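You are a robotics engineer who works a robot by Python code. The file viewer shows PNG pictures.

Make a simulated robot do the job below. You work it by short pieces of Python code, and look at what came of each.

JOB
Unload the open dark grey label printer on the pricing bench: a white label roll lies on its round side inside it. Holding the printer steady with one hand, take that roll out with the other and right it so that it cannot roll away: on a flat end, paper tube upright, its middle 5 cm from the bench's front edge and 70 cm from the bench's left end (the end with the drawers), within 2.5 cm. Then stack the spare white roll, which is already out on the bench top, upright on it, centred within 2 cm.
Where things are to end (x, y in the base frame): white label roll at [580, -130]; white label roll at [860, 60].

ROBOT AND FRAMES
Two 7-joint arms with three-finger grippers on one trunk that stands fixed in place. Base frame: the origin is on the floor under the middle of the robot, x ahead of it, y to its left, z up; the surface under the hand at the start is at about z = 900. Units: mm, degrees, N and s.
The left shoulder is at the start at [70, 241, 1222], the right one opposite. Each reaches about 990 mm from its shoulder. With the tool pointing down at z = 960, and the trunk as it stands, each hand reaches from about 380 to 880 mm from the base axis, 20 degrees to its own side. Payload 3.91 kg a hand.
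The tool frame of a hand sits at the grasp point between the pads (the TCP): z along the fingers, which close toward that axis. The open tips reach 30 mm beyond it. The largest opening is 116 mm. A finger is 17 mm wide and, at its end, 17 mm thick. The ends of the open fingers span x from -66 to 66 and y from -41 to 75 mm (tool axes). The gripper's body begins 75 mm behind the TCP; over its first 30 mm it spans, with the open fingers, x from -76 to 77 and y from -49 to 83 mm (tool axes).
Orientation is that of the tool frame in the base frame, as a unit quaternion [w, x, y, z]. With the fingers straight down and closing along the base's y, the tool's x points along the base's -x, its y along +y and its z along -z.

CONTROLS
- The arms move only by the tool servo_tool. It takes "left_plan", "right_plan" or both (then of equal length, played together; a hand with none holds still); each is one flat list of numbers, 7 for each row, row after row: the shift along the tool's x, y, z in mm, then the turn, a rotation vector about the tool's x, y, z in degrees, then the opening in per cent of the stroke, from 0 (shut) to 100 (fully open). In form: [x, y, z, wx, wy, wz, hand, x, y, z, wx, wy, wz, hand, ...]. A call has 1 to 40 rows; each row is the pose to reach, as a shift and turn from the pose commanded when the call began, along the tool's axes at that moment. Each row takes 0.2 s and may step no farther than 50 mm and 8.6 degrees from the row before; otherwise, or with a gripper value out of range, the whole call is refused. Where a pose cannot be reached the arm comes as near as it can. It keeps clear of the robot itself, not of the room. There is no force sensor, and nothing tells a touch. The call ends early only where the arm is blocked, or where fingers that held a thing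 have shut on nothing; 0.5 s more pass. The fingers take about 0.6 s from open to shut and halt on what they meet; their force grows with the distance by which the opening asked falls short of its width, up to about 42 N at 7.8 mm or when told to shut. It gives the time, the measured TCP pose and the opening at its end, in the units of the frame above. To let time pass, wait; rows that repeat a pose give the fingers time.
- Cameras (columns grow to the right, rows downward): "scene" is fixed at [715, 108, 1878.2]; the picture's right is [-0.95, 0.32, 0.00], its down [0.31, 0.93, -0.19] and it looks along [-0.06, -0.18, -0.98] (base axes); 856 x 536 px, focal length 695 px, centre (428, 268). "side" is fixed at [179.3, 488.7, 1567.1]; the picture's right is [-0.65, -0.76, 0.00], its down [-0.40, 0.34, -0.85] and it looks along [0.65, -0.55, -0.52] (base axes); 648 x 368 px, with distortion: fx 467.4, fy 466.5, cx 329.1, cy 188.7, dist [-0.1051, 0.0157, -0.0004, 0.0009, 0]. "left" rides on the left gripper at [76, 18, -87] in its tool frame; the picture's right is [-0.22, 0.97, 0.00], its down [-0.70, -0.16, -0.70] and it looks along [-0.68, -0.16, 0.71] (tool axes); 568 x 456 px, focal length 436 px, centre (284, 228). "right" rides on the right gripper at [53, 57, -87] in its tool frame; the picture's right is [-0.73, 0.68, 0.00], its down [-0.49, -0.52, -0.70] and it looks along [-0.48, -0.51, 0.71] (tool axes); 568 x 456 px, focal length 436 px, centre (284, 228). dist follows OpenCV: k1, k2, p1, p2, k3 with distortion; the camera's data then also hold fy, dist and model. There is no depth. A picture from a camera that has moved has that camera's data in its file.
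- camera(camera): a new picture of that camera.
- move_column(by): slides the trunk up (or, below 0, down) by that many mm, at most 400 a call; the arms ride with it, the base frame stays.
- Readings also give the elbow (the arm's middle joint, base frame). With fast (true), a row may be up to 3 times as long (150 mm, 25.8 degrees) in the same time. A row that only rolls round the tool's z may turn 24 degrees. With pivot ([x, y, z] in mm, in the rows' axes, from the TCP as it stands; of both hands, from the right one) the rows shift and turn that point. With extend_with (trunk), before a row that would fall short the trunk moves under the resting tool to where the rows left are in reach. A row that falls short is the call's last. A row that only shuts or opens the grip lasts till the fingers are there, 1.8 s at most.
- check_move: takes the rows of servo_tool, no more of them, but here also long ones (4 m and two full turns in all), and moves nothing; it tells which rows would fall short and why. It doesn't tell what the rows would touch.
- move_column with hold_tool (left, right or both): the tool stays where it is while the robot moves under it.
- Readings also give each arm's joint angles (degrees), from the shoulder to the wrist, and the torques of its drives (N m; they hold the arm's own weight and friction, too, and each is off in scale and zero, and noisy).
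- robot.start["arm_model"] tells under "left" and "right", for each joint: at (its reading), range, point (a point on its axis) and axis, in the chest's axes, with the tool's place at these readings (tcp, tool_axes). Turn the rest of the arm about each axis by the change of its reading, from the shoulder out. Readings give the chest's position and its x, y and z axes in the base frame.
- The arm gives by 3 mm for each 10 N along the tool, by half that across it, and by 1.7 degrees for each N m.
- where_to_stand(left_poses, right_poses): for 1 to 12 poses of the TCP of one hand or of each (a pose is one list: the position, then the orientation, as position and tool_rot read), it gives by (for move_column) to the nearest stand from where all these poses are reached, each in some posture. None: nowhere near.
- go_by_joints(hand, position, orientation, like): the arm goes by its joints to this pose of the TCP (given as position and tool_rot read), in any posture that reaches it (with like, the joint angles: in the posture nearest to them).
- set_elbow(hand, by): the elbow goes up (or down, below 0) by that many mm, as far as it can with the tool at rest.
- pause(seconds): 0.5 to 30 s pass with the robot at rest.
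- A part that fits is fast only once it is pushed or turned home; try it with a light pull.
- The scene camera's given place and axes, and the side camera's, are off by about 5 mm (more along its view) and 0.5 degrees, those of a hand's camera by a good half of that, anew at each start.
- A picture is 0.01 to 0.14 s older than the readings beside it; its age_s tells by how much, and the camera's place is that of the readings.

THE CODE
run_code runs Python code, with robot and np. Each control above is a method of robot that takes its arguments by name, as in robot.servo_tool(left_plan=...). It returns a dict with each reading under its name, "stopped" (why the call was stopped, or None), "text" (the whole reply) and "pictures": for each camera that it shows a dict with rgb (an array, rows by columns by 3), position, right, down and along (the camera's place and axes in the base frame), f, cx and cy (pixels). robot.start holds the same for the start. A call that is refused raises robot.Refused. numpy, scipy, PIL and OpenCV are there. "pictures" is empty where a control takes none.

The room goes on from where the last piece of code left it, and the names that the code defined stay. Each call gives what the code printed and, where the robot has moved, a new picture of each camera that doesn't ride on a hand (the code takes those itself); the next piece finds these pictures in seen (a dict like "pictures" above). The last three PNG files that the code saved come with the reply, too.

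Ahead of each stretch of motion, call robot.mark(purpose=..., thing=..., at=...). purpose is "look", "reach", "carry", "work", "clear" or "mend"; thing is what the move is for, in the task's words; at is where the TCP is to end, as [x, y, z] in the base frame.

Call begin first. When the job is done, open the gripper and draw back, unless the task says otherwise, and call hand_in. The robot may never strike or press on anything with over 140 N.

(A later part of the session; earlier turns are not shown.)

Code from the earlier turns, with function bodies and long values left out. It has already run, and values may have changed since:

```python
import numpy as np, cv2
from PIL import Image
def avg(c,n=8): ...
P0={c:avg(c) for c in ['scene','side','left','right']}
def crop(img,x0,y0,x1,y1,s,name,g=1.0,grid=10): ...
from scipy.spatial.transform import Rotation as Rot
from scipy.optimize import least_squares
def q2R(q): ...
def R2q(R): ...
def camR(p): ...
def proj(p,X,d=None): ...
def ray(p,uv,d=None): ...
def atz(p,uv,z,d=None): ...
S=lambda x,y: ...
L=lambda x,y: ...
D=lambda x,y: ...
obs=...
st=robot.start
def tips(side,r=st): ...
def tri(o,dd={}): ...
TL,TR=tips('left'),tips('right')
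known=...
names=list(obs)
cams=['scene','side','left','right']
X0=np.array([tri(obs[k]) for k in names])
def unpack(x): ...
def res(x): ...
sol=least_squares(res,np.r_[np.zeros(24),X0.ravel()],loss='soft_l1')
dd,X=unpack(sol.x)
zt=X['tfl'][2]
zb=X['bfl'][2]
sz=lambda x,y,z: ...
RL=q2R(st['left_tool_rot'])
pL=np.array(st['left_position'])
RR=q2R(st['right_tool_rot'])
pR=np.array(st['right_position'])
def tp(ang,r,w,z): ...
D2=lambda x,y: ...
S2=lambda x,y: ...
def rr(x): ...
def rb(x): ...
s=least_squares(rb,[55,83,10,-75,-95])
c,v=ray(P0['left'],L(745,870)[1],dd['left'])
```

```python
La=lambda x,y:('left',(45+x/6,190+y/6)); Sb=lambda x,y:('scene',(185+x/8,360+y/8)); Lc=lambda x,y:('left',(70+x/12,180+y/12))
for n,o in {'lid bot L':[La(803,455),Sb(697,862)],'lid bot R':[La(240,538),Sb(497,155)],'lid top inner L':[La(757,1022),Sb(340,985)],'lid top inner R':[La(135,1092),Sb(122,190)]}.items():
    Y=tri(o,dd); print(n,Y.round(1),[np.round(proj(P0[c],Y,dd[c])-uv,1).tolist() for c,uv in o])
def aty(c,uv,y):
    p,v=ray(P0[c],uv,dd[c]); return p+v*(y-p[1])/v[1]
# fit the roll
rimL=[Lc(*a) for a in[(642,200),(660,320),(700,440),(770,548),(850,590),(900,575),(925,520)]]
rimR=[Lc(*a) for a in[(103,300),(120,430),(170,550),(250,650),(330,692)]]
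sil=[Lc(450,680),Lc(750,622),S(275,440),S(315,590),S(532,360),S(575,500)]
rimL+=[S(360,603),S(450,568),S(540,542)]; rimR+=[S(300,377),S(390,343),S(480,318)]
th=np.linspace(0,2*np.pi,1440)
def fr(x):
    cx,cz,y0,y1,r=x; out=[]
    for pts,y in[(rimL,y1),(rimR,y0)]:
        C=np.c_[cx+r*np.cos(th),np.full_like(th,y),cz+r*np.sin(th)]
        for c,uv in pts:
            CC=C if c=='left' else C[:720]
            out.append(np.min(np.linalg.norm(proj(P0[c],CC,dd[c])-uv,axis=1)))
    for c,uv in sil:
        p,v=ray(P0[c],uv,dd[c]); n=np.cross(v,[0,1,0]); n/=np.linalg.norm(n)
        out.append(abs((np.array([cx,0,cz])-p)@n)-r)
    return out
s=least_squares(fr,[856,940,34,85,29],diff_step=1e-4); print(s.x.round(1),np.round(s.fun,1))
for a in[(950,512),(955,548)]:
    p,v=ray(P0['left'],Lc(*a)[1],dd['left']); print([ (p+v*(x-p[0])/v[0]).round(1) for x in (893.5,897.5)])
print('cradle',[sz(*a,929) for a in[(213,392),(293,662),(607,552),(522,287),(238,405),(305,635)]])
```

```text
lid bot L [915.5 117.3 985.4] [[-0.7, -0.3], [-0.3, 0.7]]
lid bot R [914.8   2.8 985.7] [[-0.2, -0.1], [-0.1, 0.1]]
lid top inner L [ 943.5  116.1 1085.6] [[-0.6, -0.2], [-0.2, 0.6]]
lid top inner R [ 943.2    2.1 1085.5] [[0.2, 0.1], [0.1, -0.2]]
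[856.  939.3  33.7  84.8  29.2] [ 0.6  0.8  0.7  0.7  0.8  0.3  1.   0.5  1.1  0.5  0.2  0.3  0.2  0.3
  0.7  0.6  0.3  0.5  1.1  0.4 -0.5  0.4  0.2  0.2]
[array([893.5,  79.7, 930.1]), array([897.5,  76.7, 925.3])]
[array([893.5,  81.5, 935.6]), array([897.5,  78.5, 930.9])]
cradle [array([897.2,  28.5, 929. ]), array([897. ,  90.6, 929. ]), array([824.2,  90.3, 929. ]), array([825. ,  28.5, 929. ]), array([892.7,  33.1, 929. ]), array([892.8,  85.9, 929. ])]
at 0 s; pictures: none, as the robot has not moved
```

```python
from scipy.interpolate import CubicSpline, PchipInterpolator
from scipy.spatial.transform import Slerp
def Rpitch(a):  # tool tilted a deg from straight down, pointing ahead; single finger on the far/upper side
    a=np.radians(a); return np.array([[0,1,0],[np.cos(a),0,np.sin(a)],[np.sin(a),0,-np.cos(a)]]).T
def Rplace(psi,phi):
    p,f=np.radians([psi,phi]); h=np.array([np.cos(p),np.sin(p),0]); U=np.array([0,0,1.])
    z=np.cos(f)*h-np.sin(f)*U; x=np.sin(f)*h+np.cos(f)*U
    return np.array([x,np.cross(z,x),z]).T
cmd={'left':[pL.copy(),RL.copy(),100.],'right':[pR.copy(),RR.copy(),100.]}
def path(start,wps,n,knots=None,ease=True):
    W=[start]+wps; Pp=np.array([w[0] for w in W],float)
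    rv=np.array([Rot.from_matrix(start[1].T@w[1]).as_rotvec() for w in W])
    if knots is None:
        dl=np.maximum(np.linalg.norm(np.diff(Pp,axis=0),axis=1),np.linalg.norm(np.diff(rv,axis=0),axis=1)*250)+1e-3
        knots=np.r_[0,np.cumsum(dl)]/dl.sum()
    u=np.arange(1,n+1)/n
    if ease: u=0.75*(u*u*(3-2*u))+0.25*u
    f=PchipInterpolator(knots,np.c_[Pp,rv,[w[2] for w in W]])
    return [[v[:3],start[1]@Rot.from_rotvec(v[3:6]).as_matrix(),float(np.clip(v[6],0,100))] for v in f(u)]
def rows(side,poses,frm=None):
    p0,R0,_=frm or cmd[side]; out=[]
    for p,R,o in poses: out+=list(R0.T@(p-p0))+list(np.degrees(Rot.from_matrix(R0.T@R).as_rotvec()))+[o]
    return [float(v) for v in out]
def steps(side,poses):
    W=[cmd[side]]+poses
    return max(np.linalg.norm(a[0]-b[0]) for a,b in zip(W,W[1:])),max(np.degrees(Rot.from_matrix(a[1].T@b[1]).magnitude()) for a,b in zip(W,W[1:]))
log=[]
def go(left=None,right=None):
    kw={}
    if left: kw['left_plan']=rows('left',left)
    if right: kw['right_plan']=rows('right',right)
    r=robot.servo_tool(**kw); log.append(r)
    if left: cmd['left']=list(left[-1])
    if right: cmd['right']=list(right[-1])
    print(r['text'])
    for s in cmd: print(s,'err',(np.array(r[s+'_position'])-cmd[s][0]).round(1),np.degrees(Rot.from_matrix(q2R(r[s+'_tool_rot'])@cmd[s][1].T).as_rotvec()).round(2))
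    return r
# hand as spheres (tool frame)
def hand_spheres(side,o):
    R_=o*1.16/2+8.5; Sx=[]
    for a in(90,210,330):
        Sx+=[(*tp(a,R_,0,z),8.5) for z in np.linspace(-66,21.5,24)]
        Sx+=[(*tp(a,R_+4.5,0,-77),17)]+[(*tp(a,r,0,-98),14) for r in(30,42,54,66,72)]
    Sx+=[(0,0,-88,26)]+[(0,0,z,44) for z in(-125,-145,-165)]+[(0,0,z,55) for z in(-200,-225)]
    Sx+=[(*((84,20,-95) if side=='left' else (59,63,-95)),27),(*tp(140,58,0,-125),28)]
    return np.array(Sx)
def world(side,pose):
    H=hand_spheres(side,pose[2]); return H[:,:3]@pose[1].T+pose[0],H[:,3]
def hh(pl,pr):
    A,ra=world('left',pl);B,rb_=world('right',pr)
    return (np.linalg.norm(A[:,None]-B[None],axis=2)-ra[:,None]-rb_[None]).min()
RLg=Rpitch(78); pinchL=np.array([731,60,924.]); pLg=pinchL+RLg@np.array([0,27.4,-21.5])
RRg=Rpitch(35.5); axis=np.array([856,59.3,939.3]); pRg=axis+RRg@np.array([0,2+19.65,-15-21.5])
oR=(2*44-17)/1.16
pRpre=pRg-RRg[:,2]*60
print(pLg,pRg,pRpre,oR)
N=24
PL=path(cmd['left'],[[np.array([625,150,1050.]),RL@Rot.from_rotvec(0.75*Rot.from_matrix(RL.T@RLg).as_rotvec()).as_matrix(),100],[pLg-RLg[:,2]*55,RLg,100],[pLg,RLg,100]],N)
PR=path(cmd['right'],[[pRpre-RRg[:,2]*45,RRg,oR],[pRpre,RRg,oR]],N)
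print(steps('left',PL),steps('right',PR),[round(hh(a,b)) for a,b in zip(PL,PR)],hh(PL[-1],[pRg,RRg,oR]))
print(robot.check_move(left_plan=rows('left',PL+[PL[-1]]),right_plan=rows('right',PR+[[pRg,RRg,oR]]))['text'])
for psi in(20,45,60,80):
    Rp=Rplace(psi,23); pp=np.array([580,-130,938.])+Rp@np.array([0,21,-36])
    seq=[[pRpre,RRg,oR],[pRg,RRg,oR],[pRg+[0,0,95],RRg,oR],[pp+[60,-20,80],Rp,oR],[pp,Rp,oR]]
    print(psi,robot.check_move(right_plan=rows('right',seq),left_plan=rows('left',[PL[-1]]*5)))
```

```text
[715.66660691  60.         955.27134561] [852.42994309  59.3        981.58743541] [ 817.58776575   59.3        1030.43436651] 61.20689655172414
(np.float64(34.3324955242205), np.float64(8.206174215248376)) (np.float64(27.51722595856825), np.float64(7.648098340748224)) [375, 361, 337, 309, 266, 222, 178, 139, 106, 80, 75, 53, 35, 28, 49, 54, 49, 55, 66, 70, 63, 53, 44, 39] 21.09937902721836
every row is in reach
20 {'stopped': None, 'text': 'every row is in reach', 'every row is in reach': '', 'pictures': {}}
45 {'stopped': None, 'text': 'every row is in reach', 'every row is in reach': '', 'pictures': {}}
60 {'stopped': None, 'text': 'every row is in reach', 'every row is in reach': '', 'pictures': {}}
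80 {'stopped': None, 'text': 'every row is in reach', 'every row is in reach': '', 'pictures': {}}
at 0 s; pictures: scene, side
```

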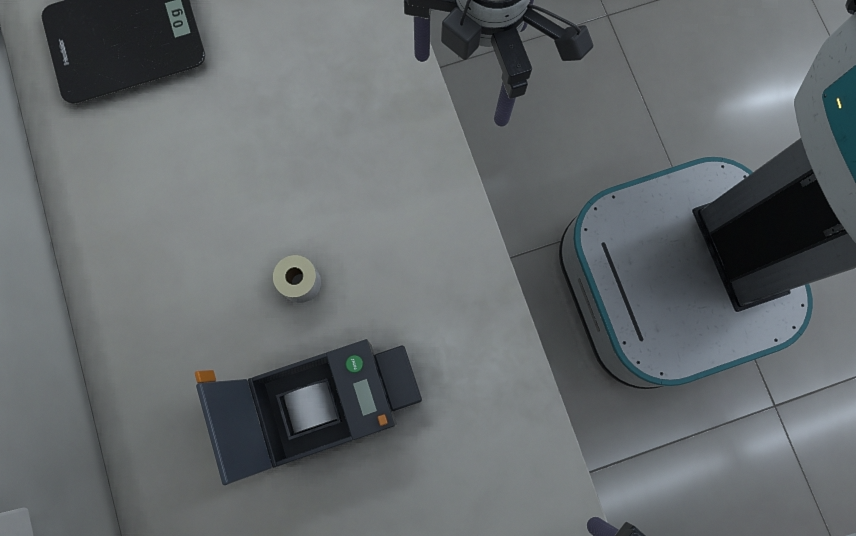

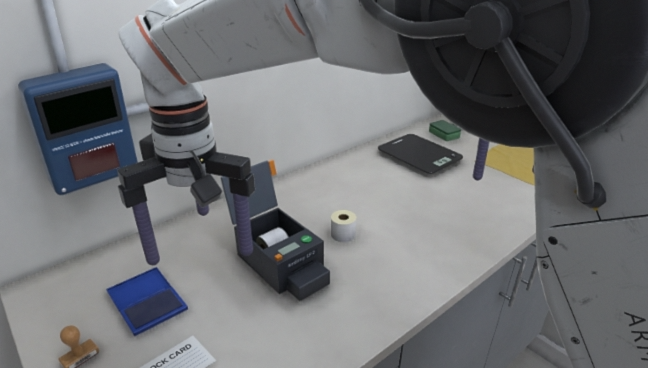

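```python
boxes={'bench':([528,-1300,860],[1130,568,903.8]),'deck':([756,2,900],[811.2,117,980]),'nose':([712.5,21,900],[756,99,938.5]),
'wallL':([811,112,900],[914.5,117,980]),'wallR':([811,2,900],[914.5,7,980]),'wallB':([910,2,900],[914.5,117,980]),
'cradle':([824.5,28.5,900],[897,90.5,930.5]),'green':([768,15,980],[792,39,984]),'orange':([762,98,980],[774,113,988]),'spare':([794,-145,900],[854,-85,953])}
for i,z in enumerate(range(985,1086,5)): boxes['lid%d'%i]=([915+(z-985.5)*.284,-12,z],[923+(z-985.5)*.284,117,z+5])
def clear(side,pose,skip=()):
    A,r=world(side,pose); best=(1e9,'')
    for k,(lo,hi) in boxes.items():
        if k in skip: continue
        d_=(np.linalg.norm(np.maximum(np.maximum(np.array(lo)-A,A-np.array(hi)),0),axis=1)-r).min()
        if d_<best[0]: best=(round(float(d_),1),k)
    return best
cl=[clear('left',p) for p in PL]; print(cl, clear('right',[pRg,RRg,oR]))
if min(c[0] for c in cl)>4:
    robot.mark(purpose='reach',thing='label printer',at=[float(v) for v in pLg])
    r=go(left=PL); r1=r
    P1={c:avg(c) for c in ['scene','side','left']}
    crop(P1['left']['rgb'],0,0,568,456,2,'a.png',0.6)
    crop(P1['scene']['rgb'],320,300,520,460,6,'b.png',0.6)
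    crop(P1['side']['rgb'],210,150,410,330,6,'c.png',0.6)
```

```text
[(247.6, 'orange'), (243.8, 'orange'), (238.6, 'orange'), (231.8, 'orange'), (223.2, 'orange'), (213.0, 'orange'), (201.1, 'orange'), (187.7, 'orange'), (173.4, 'orange'), (158.5, 'orange'), (143.9, 'orange'), (130.7, 'orange'), (117.6, 'bench'), (102.0, 'bench'), (87.1, 'bench'), (70.7, 'bench'), (53.0, 'bench'), (37.2, 'bench'), (25.0, 'bench'), (17.1, 'bench'), (12.0, 'bench'), (8.6, 'bench'), (6.8, 'bench'), (6.0, 'bench')] (4.1, 'deck')
time: 7.3
left_position: [714.8, 59.3, 958.9]
left_tool_rot: [0.444, 0.55, 0.551, 0.444]
left_opening: 116.1
left_joint angles: [117.3, -4.2, 22.7, 106.8, -137.1, -85.1, 93.3]
left_joint torques: [24.43, 3.93, 1.49, -6.45, -1.01, -1.49, -0.37]
left_elbow: [412.2, 201.9, 1363.3]
right_position: [535.5, -223.4, 1192.0]
right_tool_rot: [0.0, 0.0, 1.0, 0.001]
right_opening: 115.9
right_joint angles: [164.3, 22.8, 19.7, 107.7, -6.4, -78.9, 49.2]
right_joint torques: [17.88, -4.92, 8.81, -12.5, -0.29, 0.1, -0.31]
right_elbow: [193.4, -372.5, 1546.0]
left joints allow a turn about the tool's z of: [50.0, -130.0]
trunk travel left (down, up): [-759.0, 81.0]
chest position: [4.8, -1.7, 1221.1]
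chest axes: [[1.0, 0.0, -0.0039], [0.0, 1.0, 0.0008], [0.0039, -0.0008, 1.0]]
left err [-0.9 -0.7  3.6] [-0.05  0.22  0.06]
right err [ 0.4 -0.2  0.3] [0. 0. 0.]
at 7 s; pictures: scene, side, a.png, b.png, c.png
```

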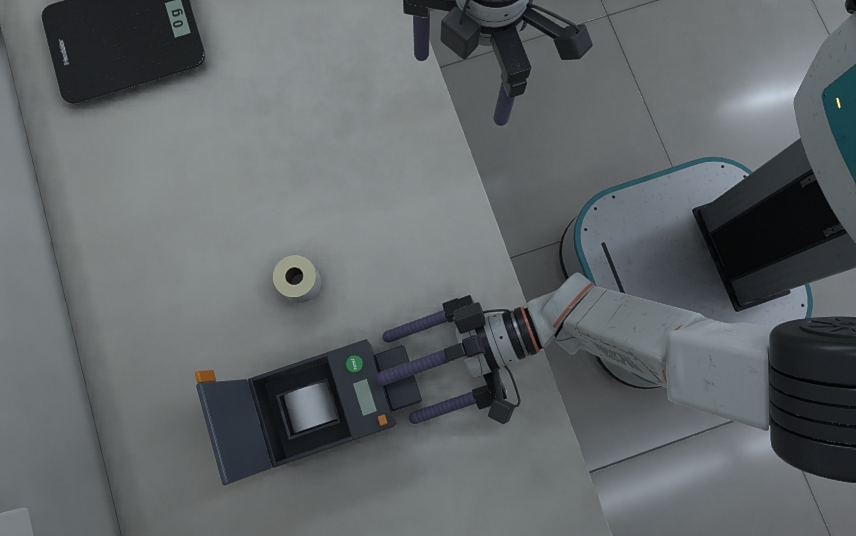

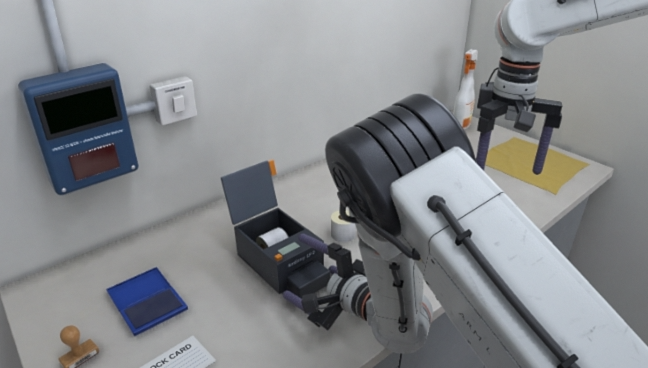

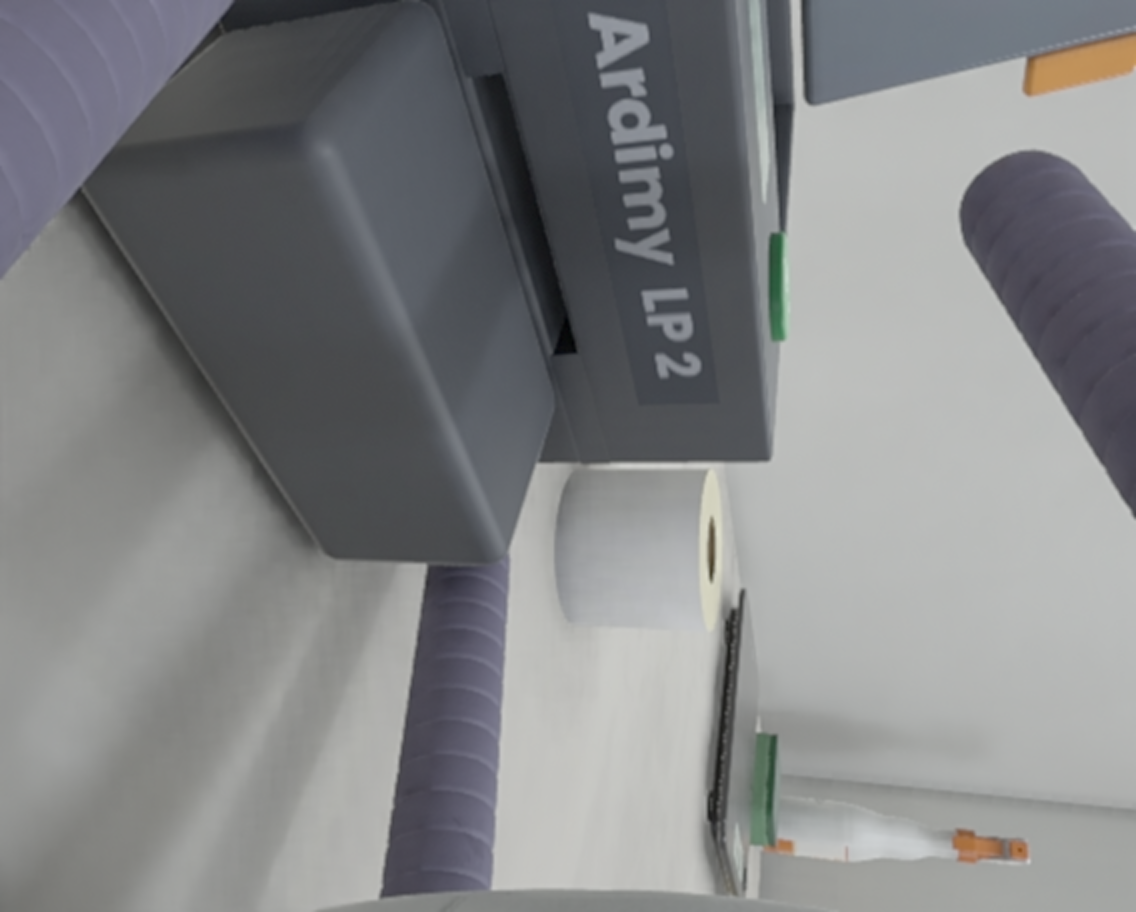

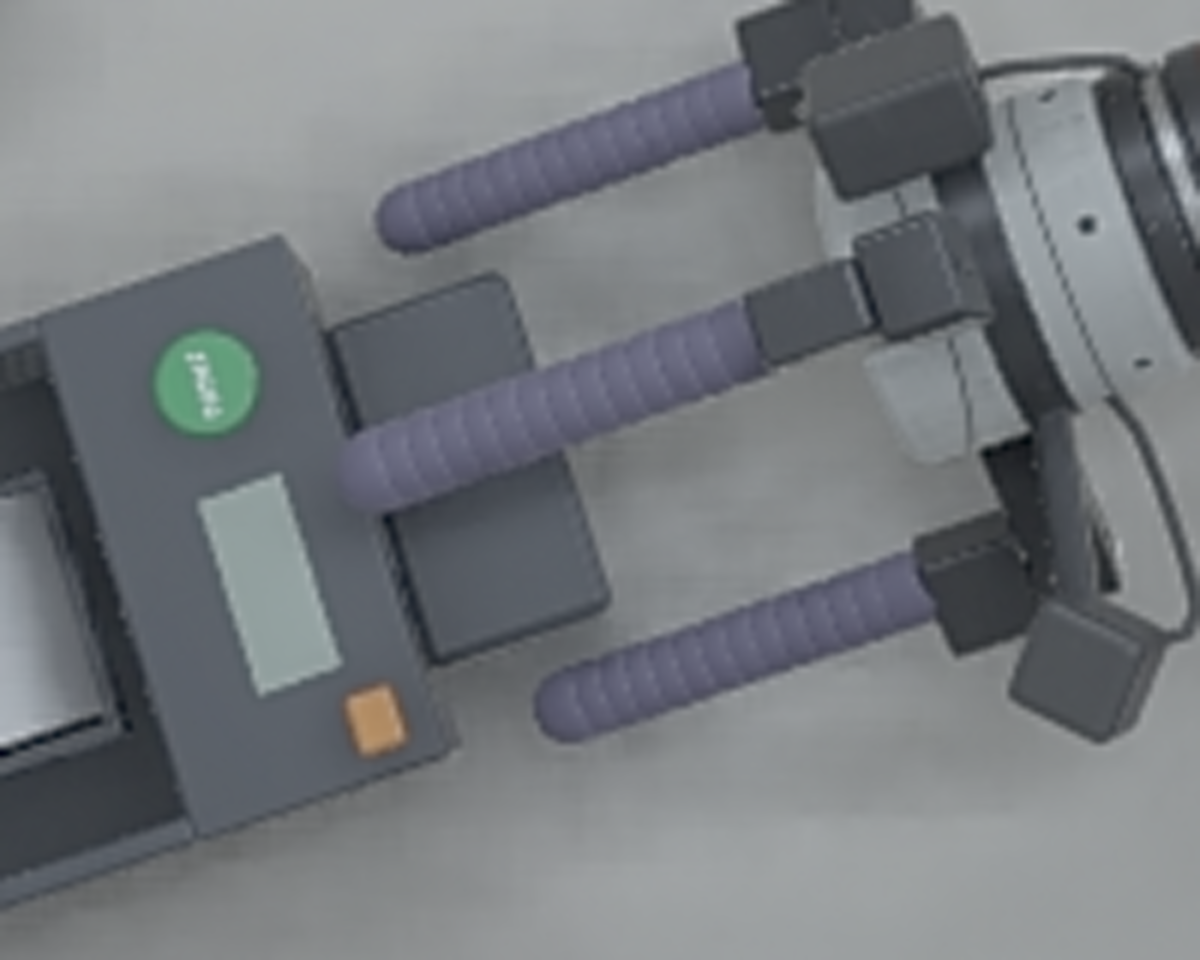

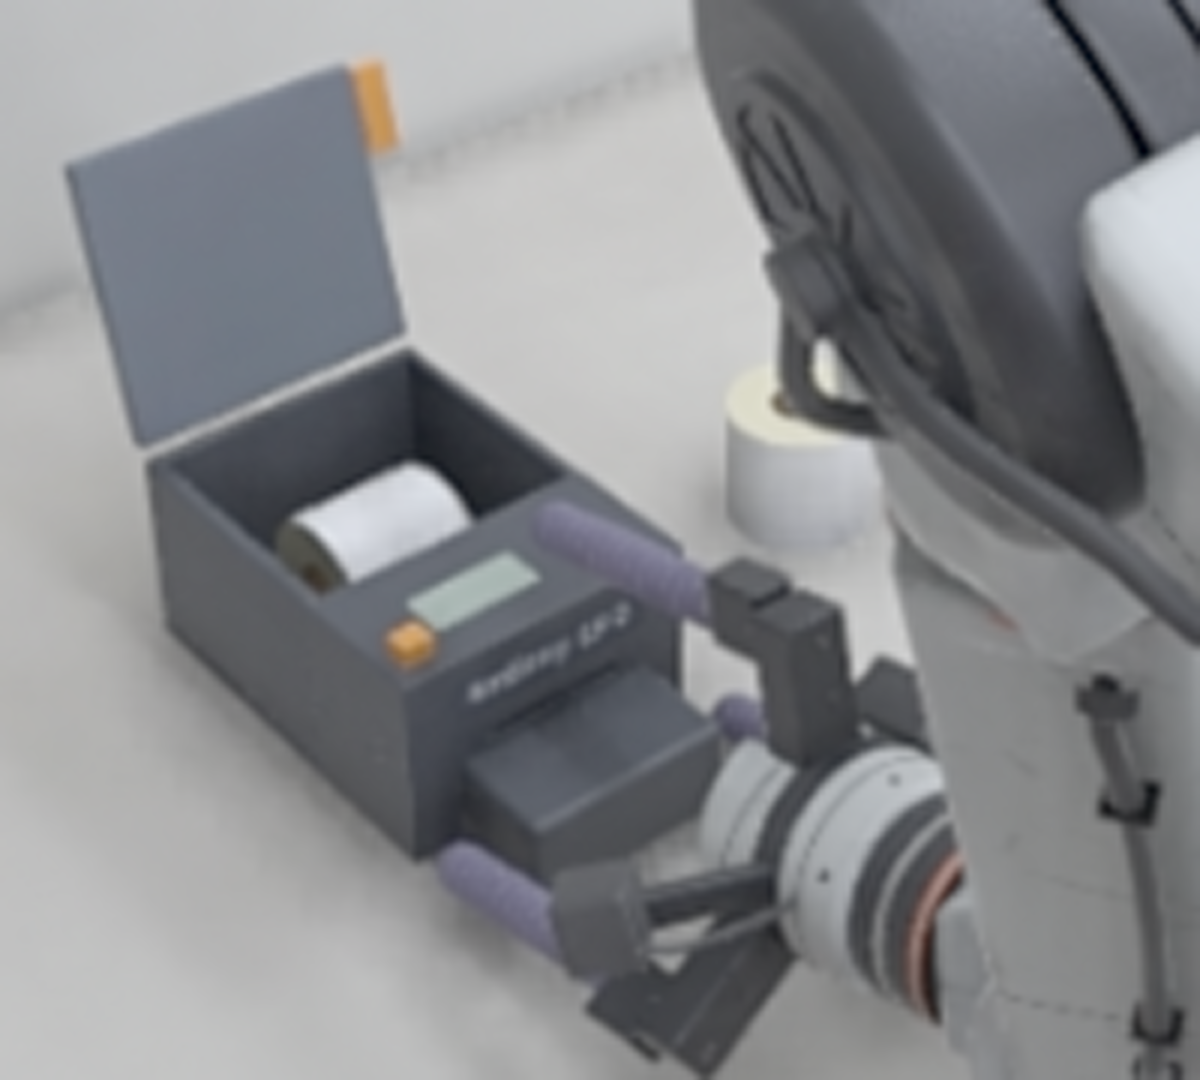

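```python
V={'scene':(P0['scene'],'scene'),'side':(P0['side'],'side'),'left':(P0['left'],'left'),'right':(P0['right'],'right'),'left1':(P1['left'],'left')}
rr1=robot.camera(camera='left'); print(rr1['text'])
T1=tips('left',r1)
S3=lambda x,y:(320+x/6,300+y/6); D3=lambda x,y:(210+x/6,150+y/6)
known2=known+[('scene',T1[0],S3(378,471)),('scene',T1[1],S3(411,218)),('scene',T1[2],S3(570,708)),
('side',T1[0],D3(556,527)),('side',T1[1],D3(738,717)),('side',T1[2],D3(463,866))]
for c,Y,uv in known2[-6:]: print(c,(proj(P0[c],Y,dd[c])-uv).round(1))
obs['tfr']=[S(762,54),D(741,604),('left1',(772/2,461/2))]
obs['tbr']=[S(50,294),L(428,1124),D(470,407),('left1',(794/2,104/2))]
obs['spare']=[('scene',(180+457/4,240+144/4)),D(862,462),('left1',(711/2,549/2))]
obs['green']=[S(686,202),L(165,678),D(638,592),('left1',(785/2,287/2))]
obs['lidbr']=[La(240,538),Sb(497,155),('left1',(808/2,105/2)),('side',D3(405,332))]
def bundle(obs,known,extra=None):
    names=list(obs); vs=[v for v in V if v not in('scene','side')]
    def tri2(o):
        A=np.zeros((3,3));b=np.zeros(3)
        for c,uv in o:
            p,v=ray(V[c][0],uv,dd[V[c][1]]); M=np.eye(3)-np.outer(v,v); A+=M;b+=M@p
        return np.linalg.solve(A,b)
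    X0=np.array([tri2(obs[k]) for k in names]); n0=24+6*len(vs)
    def un(x):
        d={c:x[6*i:6*i+6] for i,c in enumerate(cams)}
        dv={v:d[V[v][1]]+(x[24+6*vs.index(v):30+6*vs.index(v)] if v in vs else 0) for v in V}
        return d,dv,dict(zip(names,x[n0:].reshape(-1,3)))
    def res(x):
        d,dv,X=un(x); r=[]
        for c in cams: r+=list(d[c]/(np.array([5,5,8,.5,.5,.5])*(1 if c in('scene','side') else .6)))
        r+=list((x[24:n0].reshape(-1,6)/np.array([.5,.5,.5,.08,.08,.08])).ravel())
        for c,Y,uv in known: r+=list((proj(V[c][0],Y,d[V[c][1]])-uv)/(0.7 if c in('scene','side') else 2.))
        for k in names:
            for c,uv in obs[k]: r+=list((proj(V[c][0],X[k],dv[c])-uv)/(0.5 if c in cams else 1.))
        r+=list((X['bfl']-X['tfl'])[:2]/0.5)+list((X['bbl']-X['tbl'])[:2]/0.5)+[(X['bfl'][2]-X['bbl'][2])/0.5,(X['bfl'][2]-900)/5]
        zs=np.array([X[k][2] for k in['tfr','tfl','tbl','tbr','d1','d2','d3','d4']]); r+=list((zs-zs.mean())/0.5)
        return np.array(r)
    s=least_squares(res,np.r_[np.zeros(n0),X0.ravel()],loss='soft_l1'); d,dv,X=un(s.x)
    for c in cams: print(c,d[c].round(2))
    for k in names: print(k,X[k].round(1),[np.round(proj(V[c][0],X[k],dv[c])-uv,1).tolist() for c,uv in obs[k]])
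    print([(c,(proj(V[c][0],Y,d[V[c][1]])-uv).round(1).tolist()) for c,Y,uv in known])
    return d,dv,X
dd,dv,X=bundle(obs,known2)
def hit(view,uv,ax,val):
    p,v=ray(V[view][0],uv,dv[view]); return (p+v*(val-p[ax])/v[ax]).round(1)
print('nose bottom edge',[hit('left1',(a/2,b/2),0,713) for a,b in[(90,200),(200,370),(315,540)]])
p,v=ray(P1['left'],(555/2,548/2),dv['left1']); dist=np.linalg.norm(X['spare'][:2]-p[:2])-29.2; print('spare bottom',p+v*dist/np.linalg.norm(v[:2]))
print('nose sides',[hit('scene',S(*a)[1],2,936) for a in[(830,143),(960,95),(940,480),(1070,436),(1040,250)]])
print(T1.round(1))
```

```text
taken
scene [0.1 0.4]
scene [0.3 0.3]
scene [ 0.5 -0.3]
side [ 0.1 -0.4]
side [-0.6 -0.7]
side [0.2 0. ]
scene [ 1.57  0.11 -1.44  0.24  0.34  0.03]
side [ 3.73  0.32  2.52 -0.2   0.27 -0.13]
left [-1.06  3.08 -2.34 -0.22  0.4  -0.17]
right [-0.45  0.99 -0.22 -0.06 -0.    0.  ]
tfr [755.6   2.7 979.7] [[-0.0, 0.2], [0.2, -0.1], [0.0, 0.1]]
tfl [756.2 117.5 979.7] [[-0.1, -0.1], [-0.2, 0.1], [-0.8, 0.7]]
tbl [914.6 117.  979.6] [[0.6, -0.3], [0.2, 0.6], [-0.1, -0.1]]
tbr [914.2   3.1 979.5] [[0.4, 0.3], [0.2, 0.6], [0.0, -0.3], [0.2, 1.5]]
d1 [789.8  50.3 979.9] [[-0.2, -0.2], [0.1, -0.5], [-0.2, -0.4]]
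d2 [771.6  51.  979.9] [[-0.3, 0.2], [-0.0, -0.1], [0.2, 0.2]]
d3 [771.6  93.  979.8] [[-0.2, 0.1], [-0.0, -0.0], [0.1, 0.2]]
d4 [789.6  93.3 979.9] [[-0.2, -0.3], [0.1, -0.3], [-0.5, -0.1]]
green [780.2  27.8 982.5] [[0.1, 0.1], [0.1, 0.2], [0.2, 0.0], [-0.0, 0.2]]
orange [767.8 105.9 986.9] [[0.2, -0.4], [0.3, 0.0], [0.1, -0.2]]
bfl [756.3 117.5 903.5] [[-0.0, -0.1], [-0.1, -0.1]]
bbl [914.6 117.  903.5] [[-0.0, 0.1], [0.0, 0.2]]
nfl [713.8  98.8 938.2] [[-0.2, 0.2], [-0.3, -0.0], [-0.4, 0.3]]
nfr [712.7  22.  937.7] [[-0.1, 0.3], [0.5, -0.0]]
nbl [753.4  99.  937.8] [[-0.1, 0.1], [-0.4, 0.0], [-0.9, 0.4]]
spare [ 824.4 -114.7  948.6] [[0.1, -0.1], [0.1, -0.1], [-0.1, -0.4]]
lidl [ 947.8  116.7 1084.6] [[0.0, -0.1], [-0.0, 0.1], [-0.2, 0.3]]
scale [ 883.  -563.2  914.4] [[-0.0, 0.1], [0.2, -0.0], [0.0, 0.0]]
lidbr [915.6   2.8 984.1] [[-0.0, -0.4], [-0.4, -0.0], [0.6, -0.5], [0.5, 0.2]]
[('scene', [-0.0, -0.5]), ('scene', [0.0, 0.2]), ('scene', [0.5, 0.7]), ('side', [0.6, 0.0]), ('side', [0.3, -0.0]), ('side', [-0.0, -0.1]), ('side', [-0.1, -0.1]), ('left', [0.5, 0.4]), ('left', [-2.0, -1.0]), ('right', [-0.1, 0.1]), ('scene', [-0.1, 0.1]), ('scene', [0.1, 0.0]), ('scene', [0.3, -0.6]), ('side', [0.2, -0.5]), ('side', [-0.5, -0.9]), ('side', [0.3, -0.1])]
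nose bottom edge [array([713. ,  94.9, 903.6]), array([713. ,  67.1, 903.1]), array([713. ,  27.3, 903.5])]
spare bottom [805.40827276 -92.51455365 899.17741795]
nose sides [array([749.1,  21.2, 936. ]), array([718. ,  20.4, 936. ]), array([748.9,  99.8, 936. ]), array([718.6,  99.9, 936. ]), array([711.9,  59. , 936. ])]
[[ 749.9   59.4 1019.4]
 [ 728.8    1.6  921.9]
 [ 728.7  116.9  921.8]]
at 7 s; pictures: none, as the robot has not moved
```

```python
pL2=cmd['left'][0]+np.array([2.5,1.0,-2.0])
robot.mark(purpose='reach',thing='label printer',at=[717.,60.,957.])
r=go(left=[[pL2,RLg,92],[pL2,RLg,85],[pL2,RLg,80],[pL2,RLg,75.5],[pL2,RLg,75.5]]); r2=r
P2={c:avg(c) for c in ['scene','side','left']}
a=crop(P2['scene']['rgb'],320,300,520,460,6,None,0.6)
for uv in proj(P2['scene'],tips('left',r),dd['scene']): cv2.circle(a,(int((uv[0]-320)*6),int((uv[1]-300)*6)),37,(255,0,0),1)
Image.fromarray(a).save('b.png')
crop(P2['left']['rgb'],0,0,568,456,2,'a.png',0.6)
g=lambda p,b:cv2.cvtColor(p['rgb'][b[1]:b[3],b[0]:b[2]].astype(np.float32),cv2.COLOR_RGB2GRAY)
print(cv2.phaseCorrelate(g(P0['scene'],(190,350,370,490)),g(P2['scene'],(190,350,370,490))))
```

```text
time: 13.4
left_position: [716.7, 59.5, 954.6]
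left_tool_rot: [0.444, 0.55, 0.551, 0.443]
left_opening: 94.2
left_joint angles: [116.7, -4.4, 22.5, 106.0, -137.3, -84.7, 93.2]
left_joint torques: [24.9, 3.34, 1.36, -8.52, -1.21, -2.18, -0.28]
left_elbow: [412.7, 199.5, 1361.2]
right_position: [535.3, -223.3, 1192.0]
right_tool_rot: [0.0, 0.0, 1.0, 0.001]
right_opening: 115.9
right_joint angles: [164.3, 22.8, 19.7, 107.6, -6.4, -78.9, 49.2]
right_joint torques: [17.83, -4.7, 8.84, -12.6, -0.32, 0.09, -0.29]
right_elbow: [193.4, -372.5, 1546.0]
left joints allow a turn about the tool's z of: [50.0, -130.0]
trunk travel left (down, up): [-759.0, 81.0]
chest position: [4.5, -1.6, 1221.1]
chest axes: [[1.0, 0.0, -0.0037], [0.0, 1.0, 0.0008], [0.0037, -0.0008, 1.0]]
left err [-1.5 -1.5  1.3] [-0.11  0.29  0.01]
right err [ 0.2 -0.1  0.3] [0. 0. 0.]
((0.3724327364698752, -0.4117853094730748), 0.9490933040041982)
at 21 s; pictures: scene, side, b.png, a.png
```

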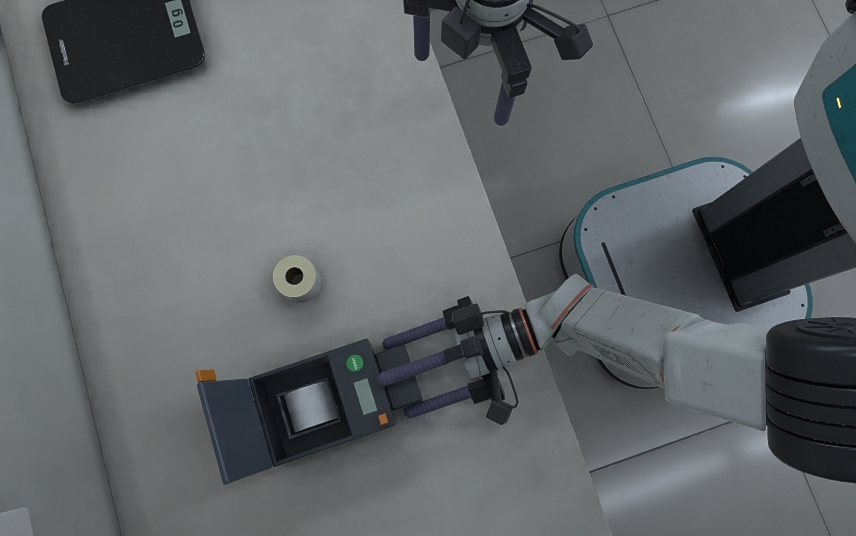

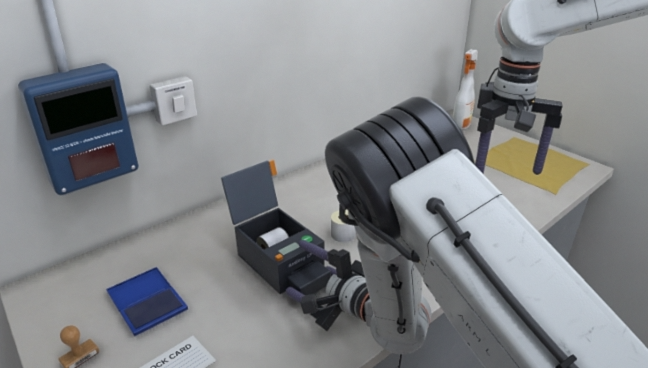

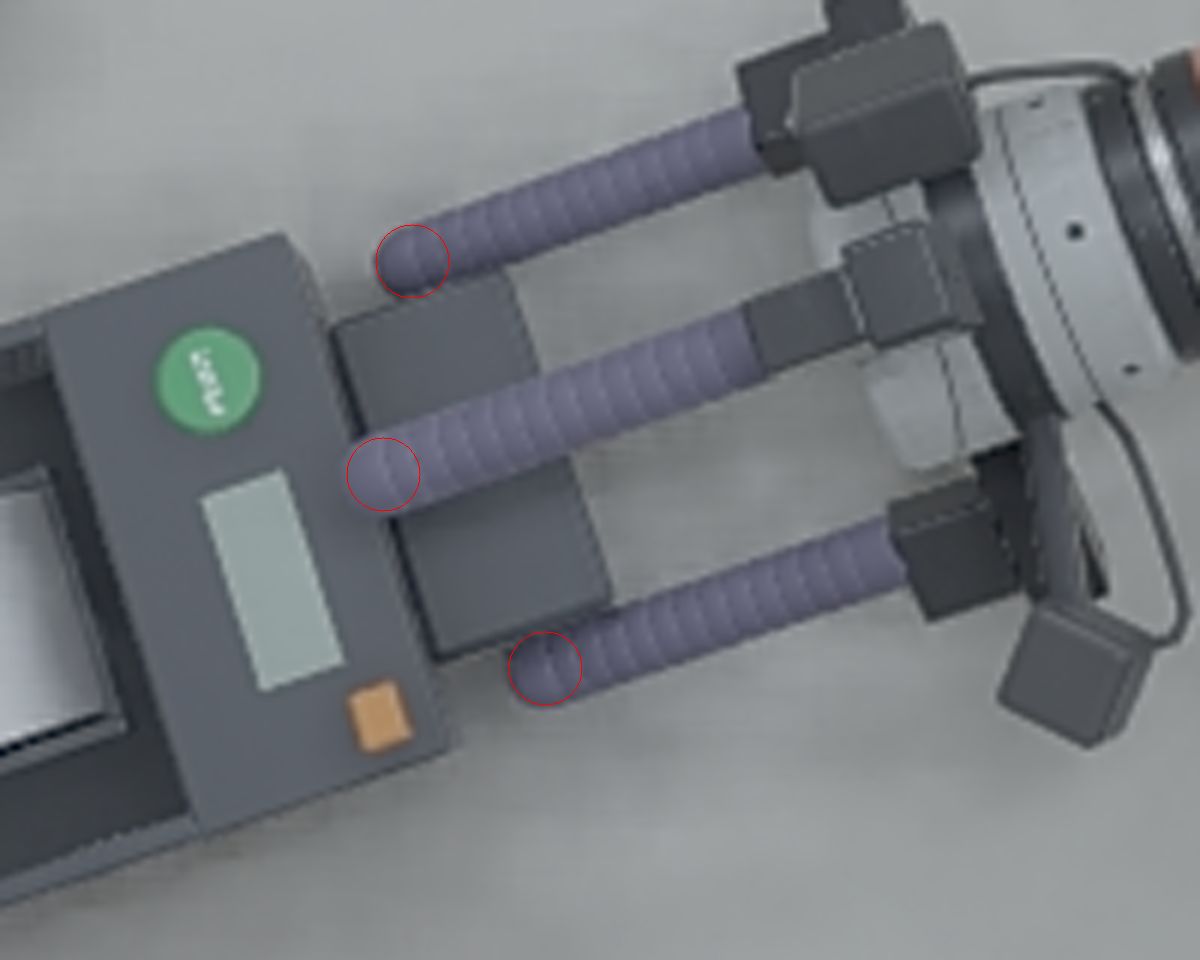

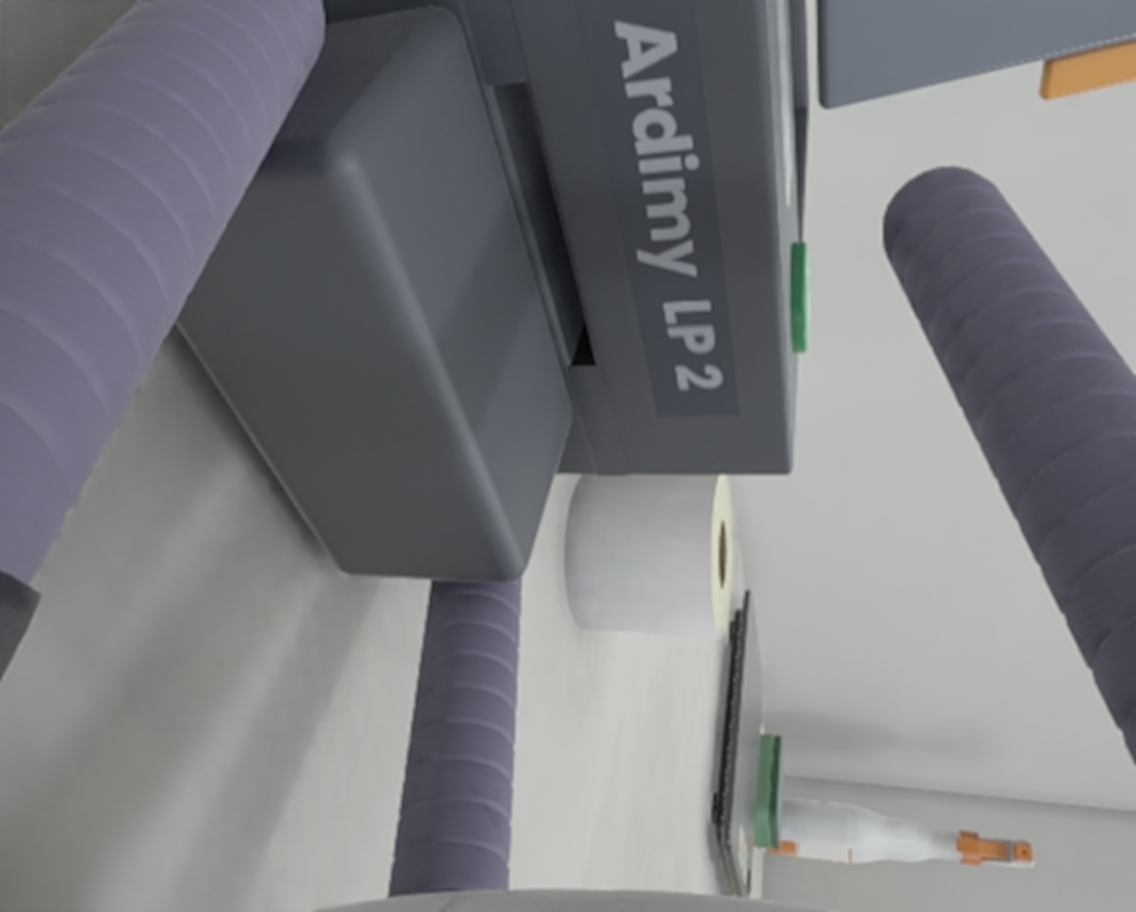

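```python
axis=np.array([855.6,59.5,939.]); pRg=axis+RRg@np.array([0,2+19.65,-15-21.5]); pRpre=pRg-RRg[:,2]*58
PR=path(cmd['right'],[[pRpre-RRg[:,2]*45,RRg,oR],[pRpre,RRg,oR]],23)
Lh=[cmd['left'][0],cmd['left'][1],81.2]
print(steps('right',PR),min(hh(Lh,b) for b in PR),min(clear('right',p) for p in PR))
robot.mark(purpose='reach',thing='white label roll in the printer',at=[float(v) for v in pRg])
r=go(right=PR); r3=r
P3={c:avg(c,2) for c in ['scene','side','right']}
def circ(c,ax,rad,n=90):
    ax=np.array(ax,float); u=np.cross(ax,[0.3,0.5,0.8]); u/=np.linalg.norm(u); v=np.cross(ax,u); t=np.linspace(0,2*np.pi,n)[:,None]
    return c+rad*(np.cos(t)*u+np.sin(t)*v)
def rect(x0,y0,x1,y1,z): return np.array([[x0,y0,z],[x1,y0,z],[x1,y1,z],[x0,y1,z],[x0,y0,z]],float)
def overlay(p,cam,box,s,name,lines=(),balls=(),g=0.6):
    a=crop(p['rgb'],*box,s,None,g)
    for ln in lines:
        uv=(proj(p,ln,dd[cam])-box[:2])*s; cv2.polylines(a,[np.round(uv).astype(np.int32)],False,(0,255,0),1,cv2.LINE_AA)
    for b in balls:
        v=b-p['position']; v/=np.linalg.norm(v)
        uv=(proj(p,circ(b,v,8.5),dd[cam])-box[:2])*s; cv2.polylines(a,[np.round(uv).astype(np.int32)],False,(255,0,0),1,cv2.LINE_AA)
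    Image.fromarray(a).save(name)
model=[rect(810.6,7.2,909.4,112.2,979.7),rect(824,28.7,896.4,90.7,930.2),circ(axis+[0,25.4,0],[0,1,0],29.2),circ(axis-[0,25.4,0],[0,1,0],29.2)]
overlay(P3['right'],'right',(0,0,568,456),2,'a.png',model,tips('right',r))
overlay(P3['scene'],'scene',(230,320,430,480),6,'b.png',model,tips('right',r))
overlay(P3['side'],'side',(200,130,380,310),6,'c.png',model,tips('right',r))
```

```text
(np.float64(28.750057911367897), np.float64(7.992373874220694)) 43.05144747247015 (9.8, 'deck')
time: 28.8
left_position: [716.8, 61.5, 954.2]
left_tool_rot: [0.445, 0.551, 0.55, 0.442]
left_opening: 94.2
left_joint angles: [116.9, -4.2, 22.5, 106.4, -137.8, -84.7, 93.4]
left_joint torques: [25.61, 4.17, 0.61, -8.66, -0.59, -1.24, -0.75]
left_elbow: [412.1, 200.4, 1363.0]
right_position: [818.1, 60.2, 1030.4]
right_tool_rot: [0.218, 0.673, 0.673, 0.215]
right_opening: 70.0
right_joint angles: [123.8, -18.6, 20.0, 63.0, -32.4, -37.2, 154.6]
right_joint torques: [30.35, 9.05, 2.24, -14.4, -0.81, 0.4, -0.23]
right_elbow: [372.7, -112.1, 1389.4]
right joints allow a turn about the tool's z of: [10.0, -340.0]
trunk travel left (down, up): [-759.0, 81.0]
chest position: [4.9, -0.0, 1220.7]
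chest axes: [[1.0, 0.0, -0.0043], [0.0, 1.0, -0.0003], [0.0043, 0.0003, 1.0]]
left err [-1.4  0.5  0.9] [-0.14  0.29 -0.22]
right err [-0.2  0.7  1.9] [-0.23 -0.17 -0.07]
at 31 s; pictures: scene, side, a.png, b.png, c.png
```

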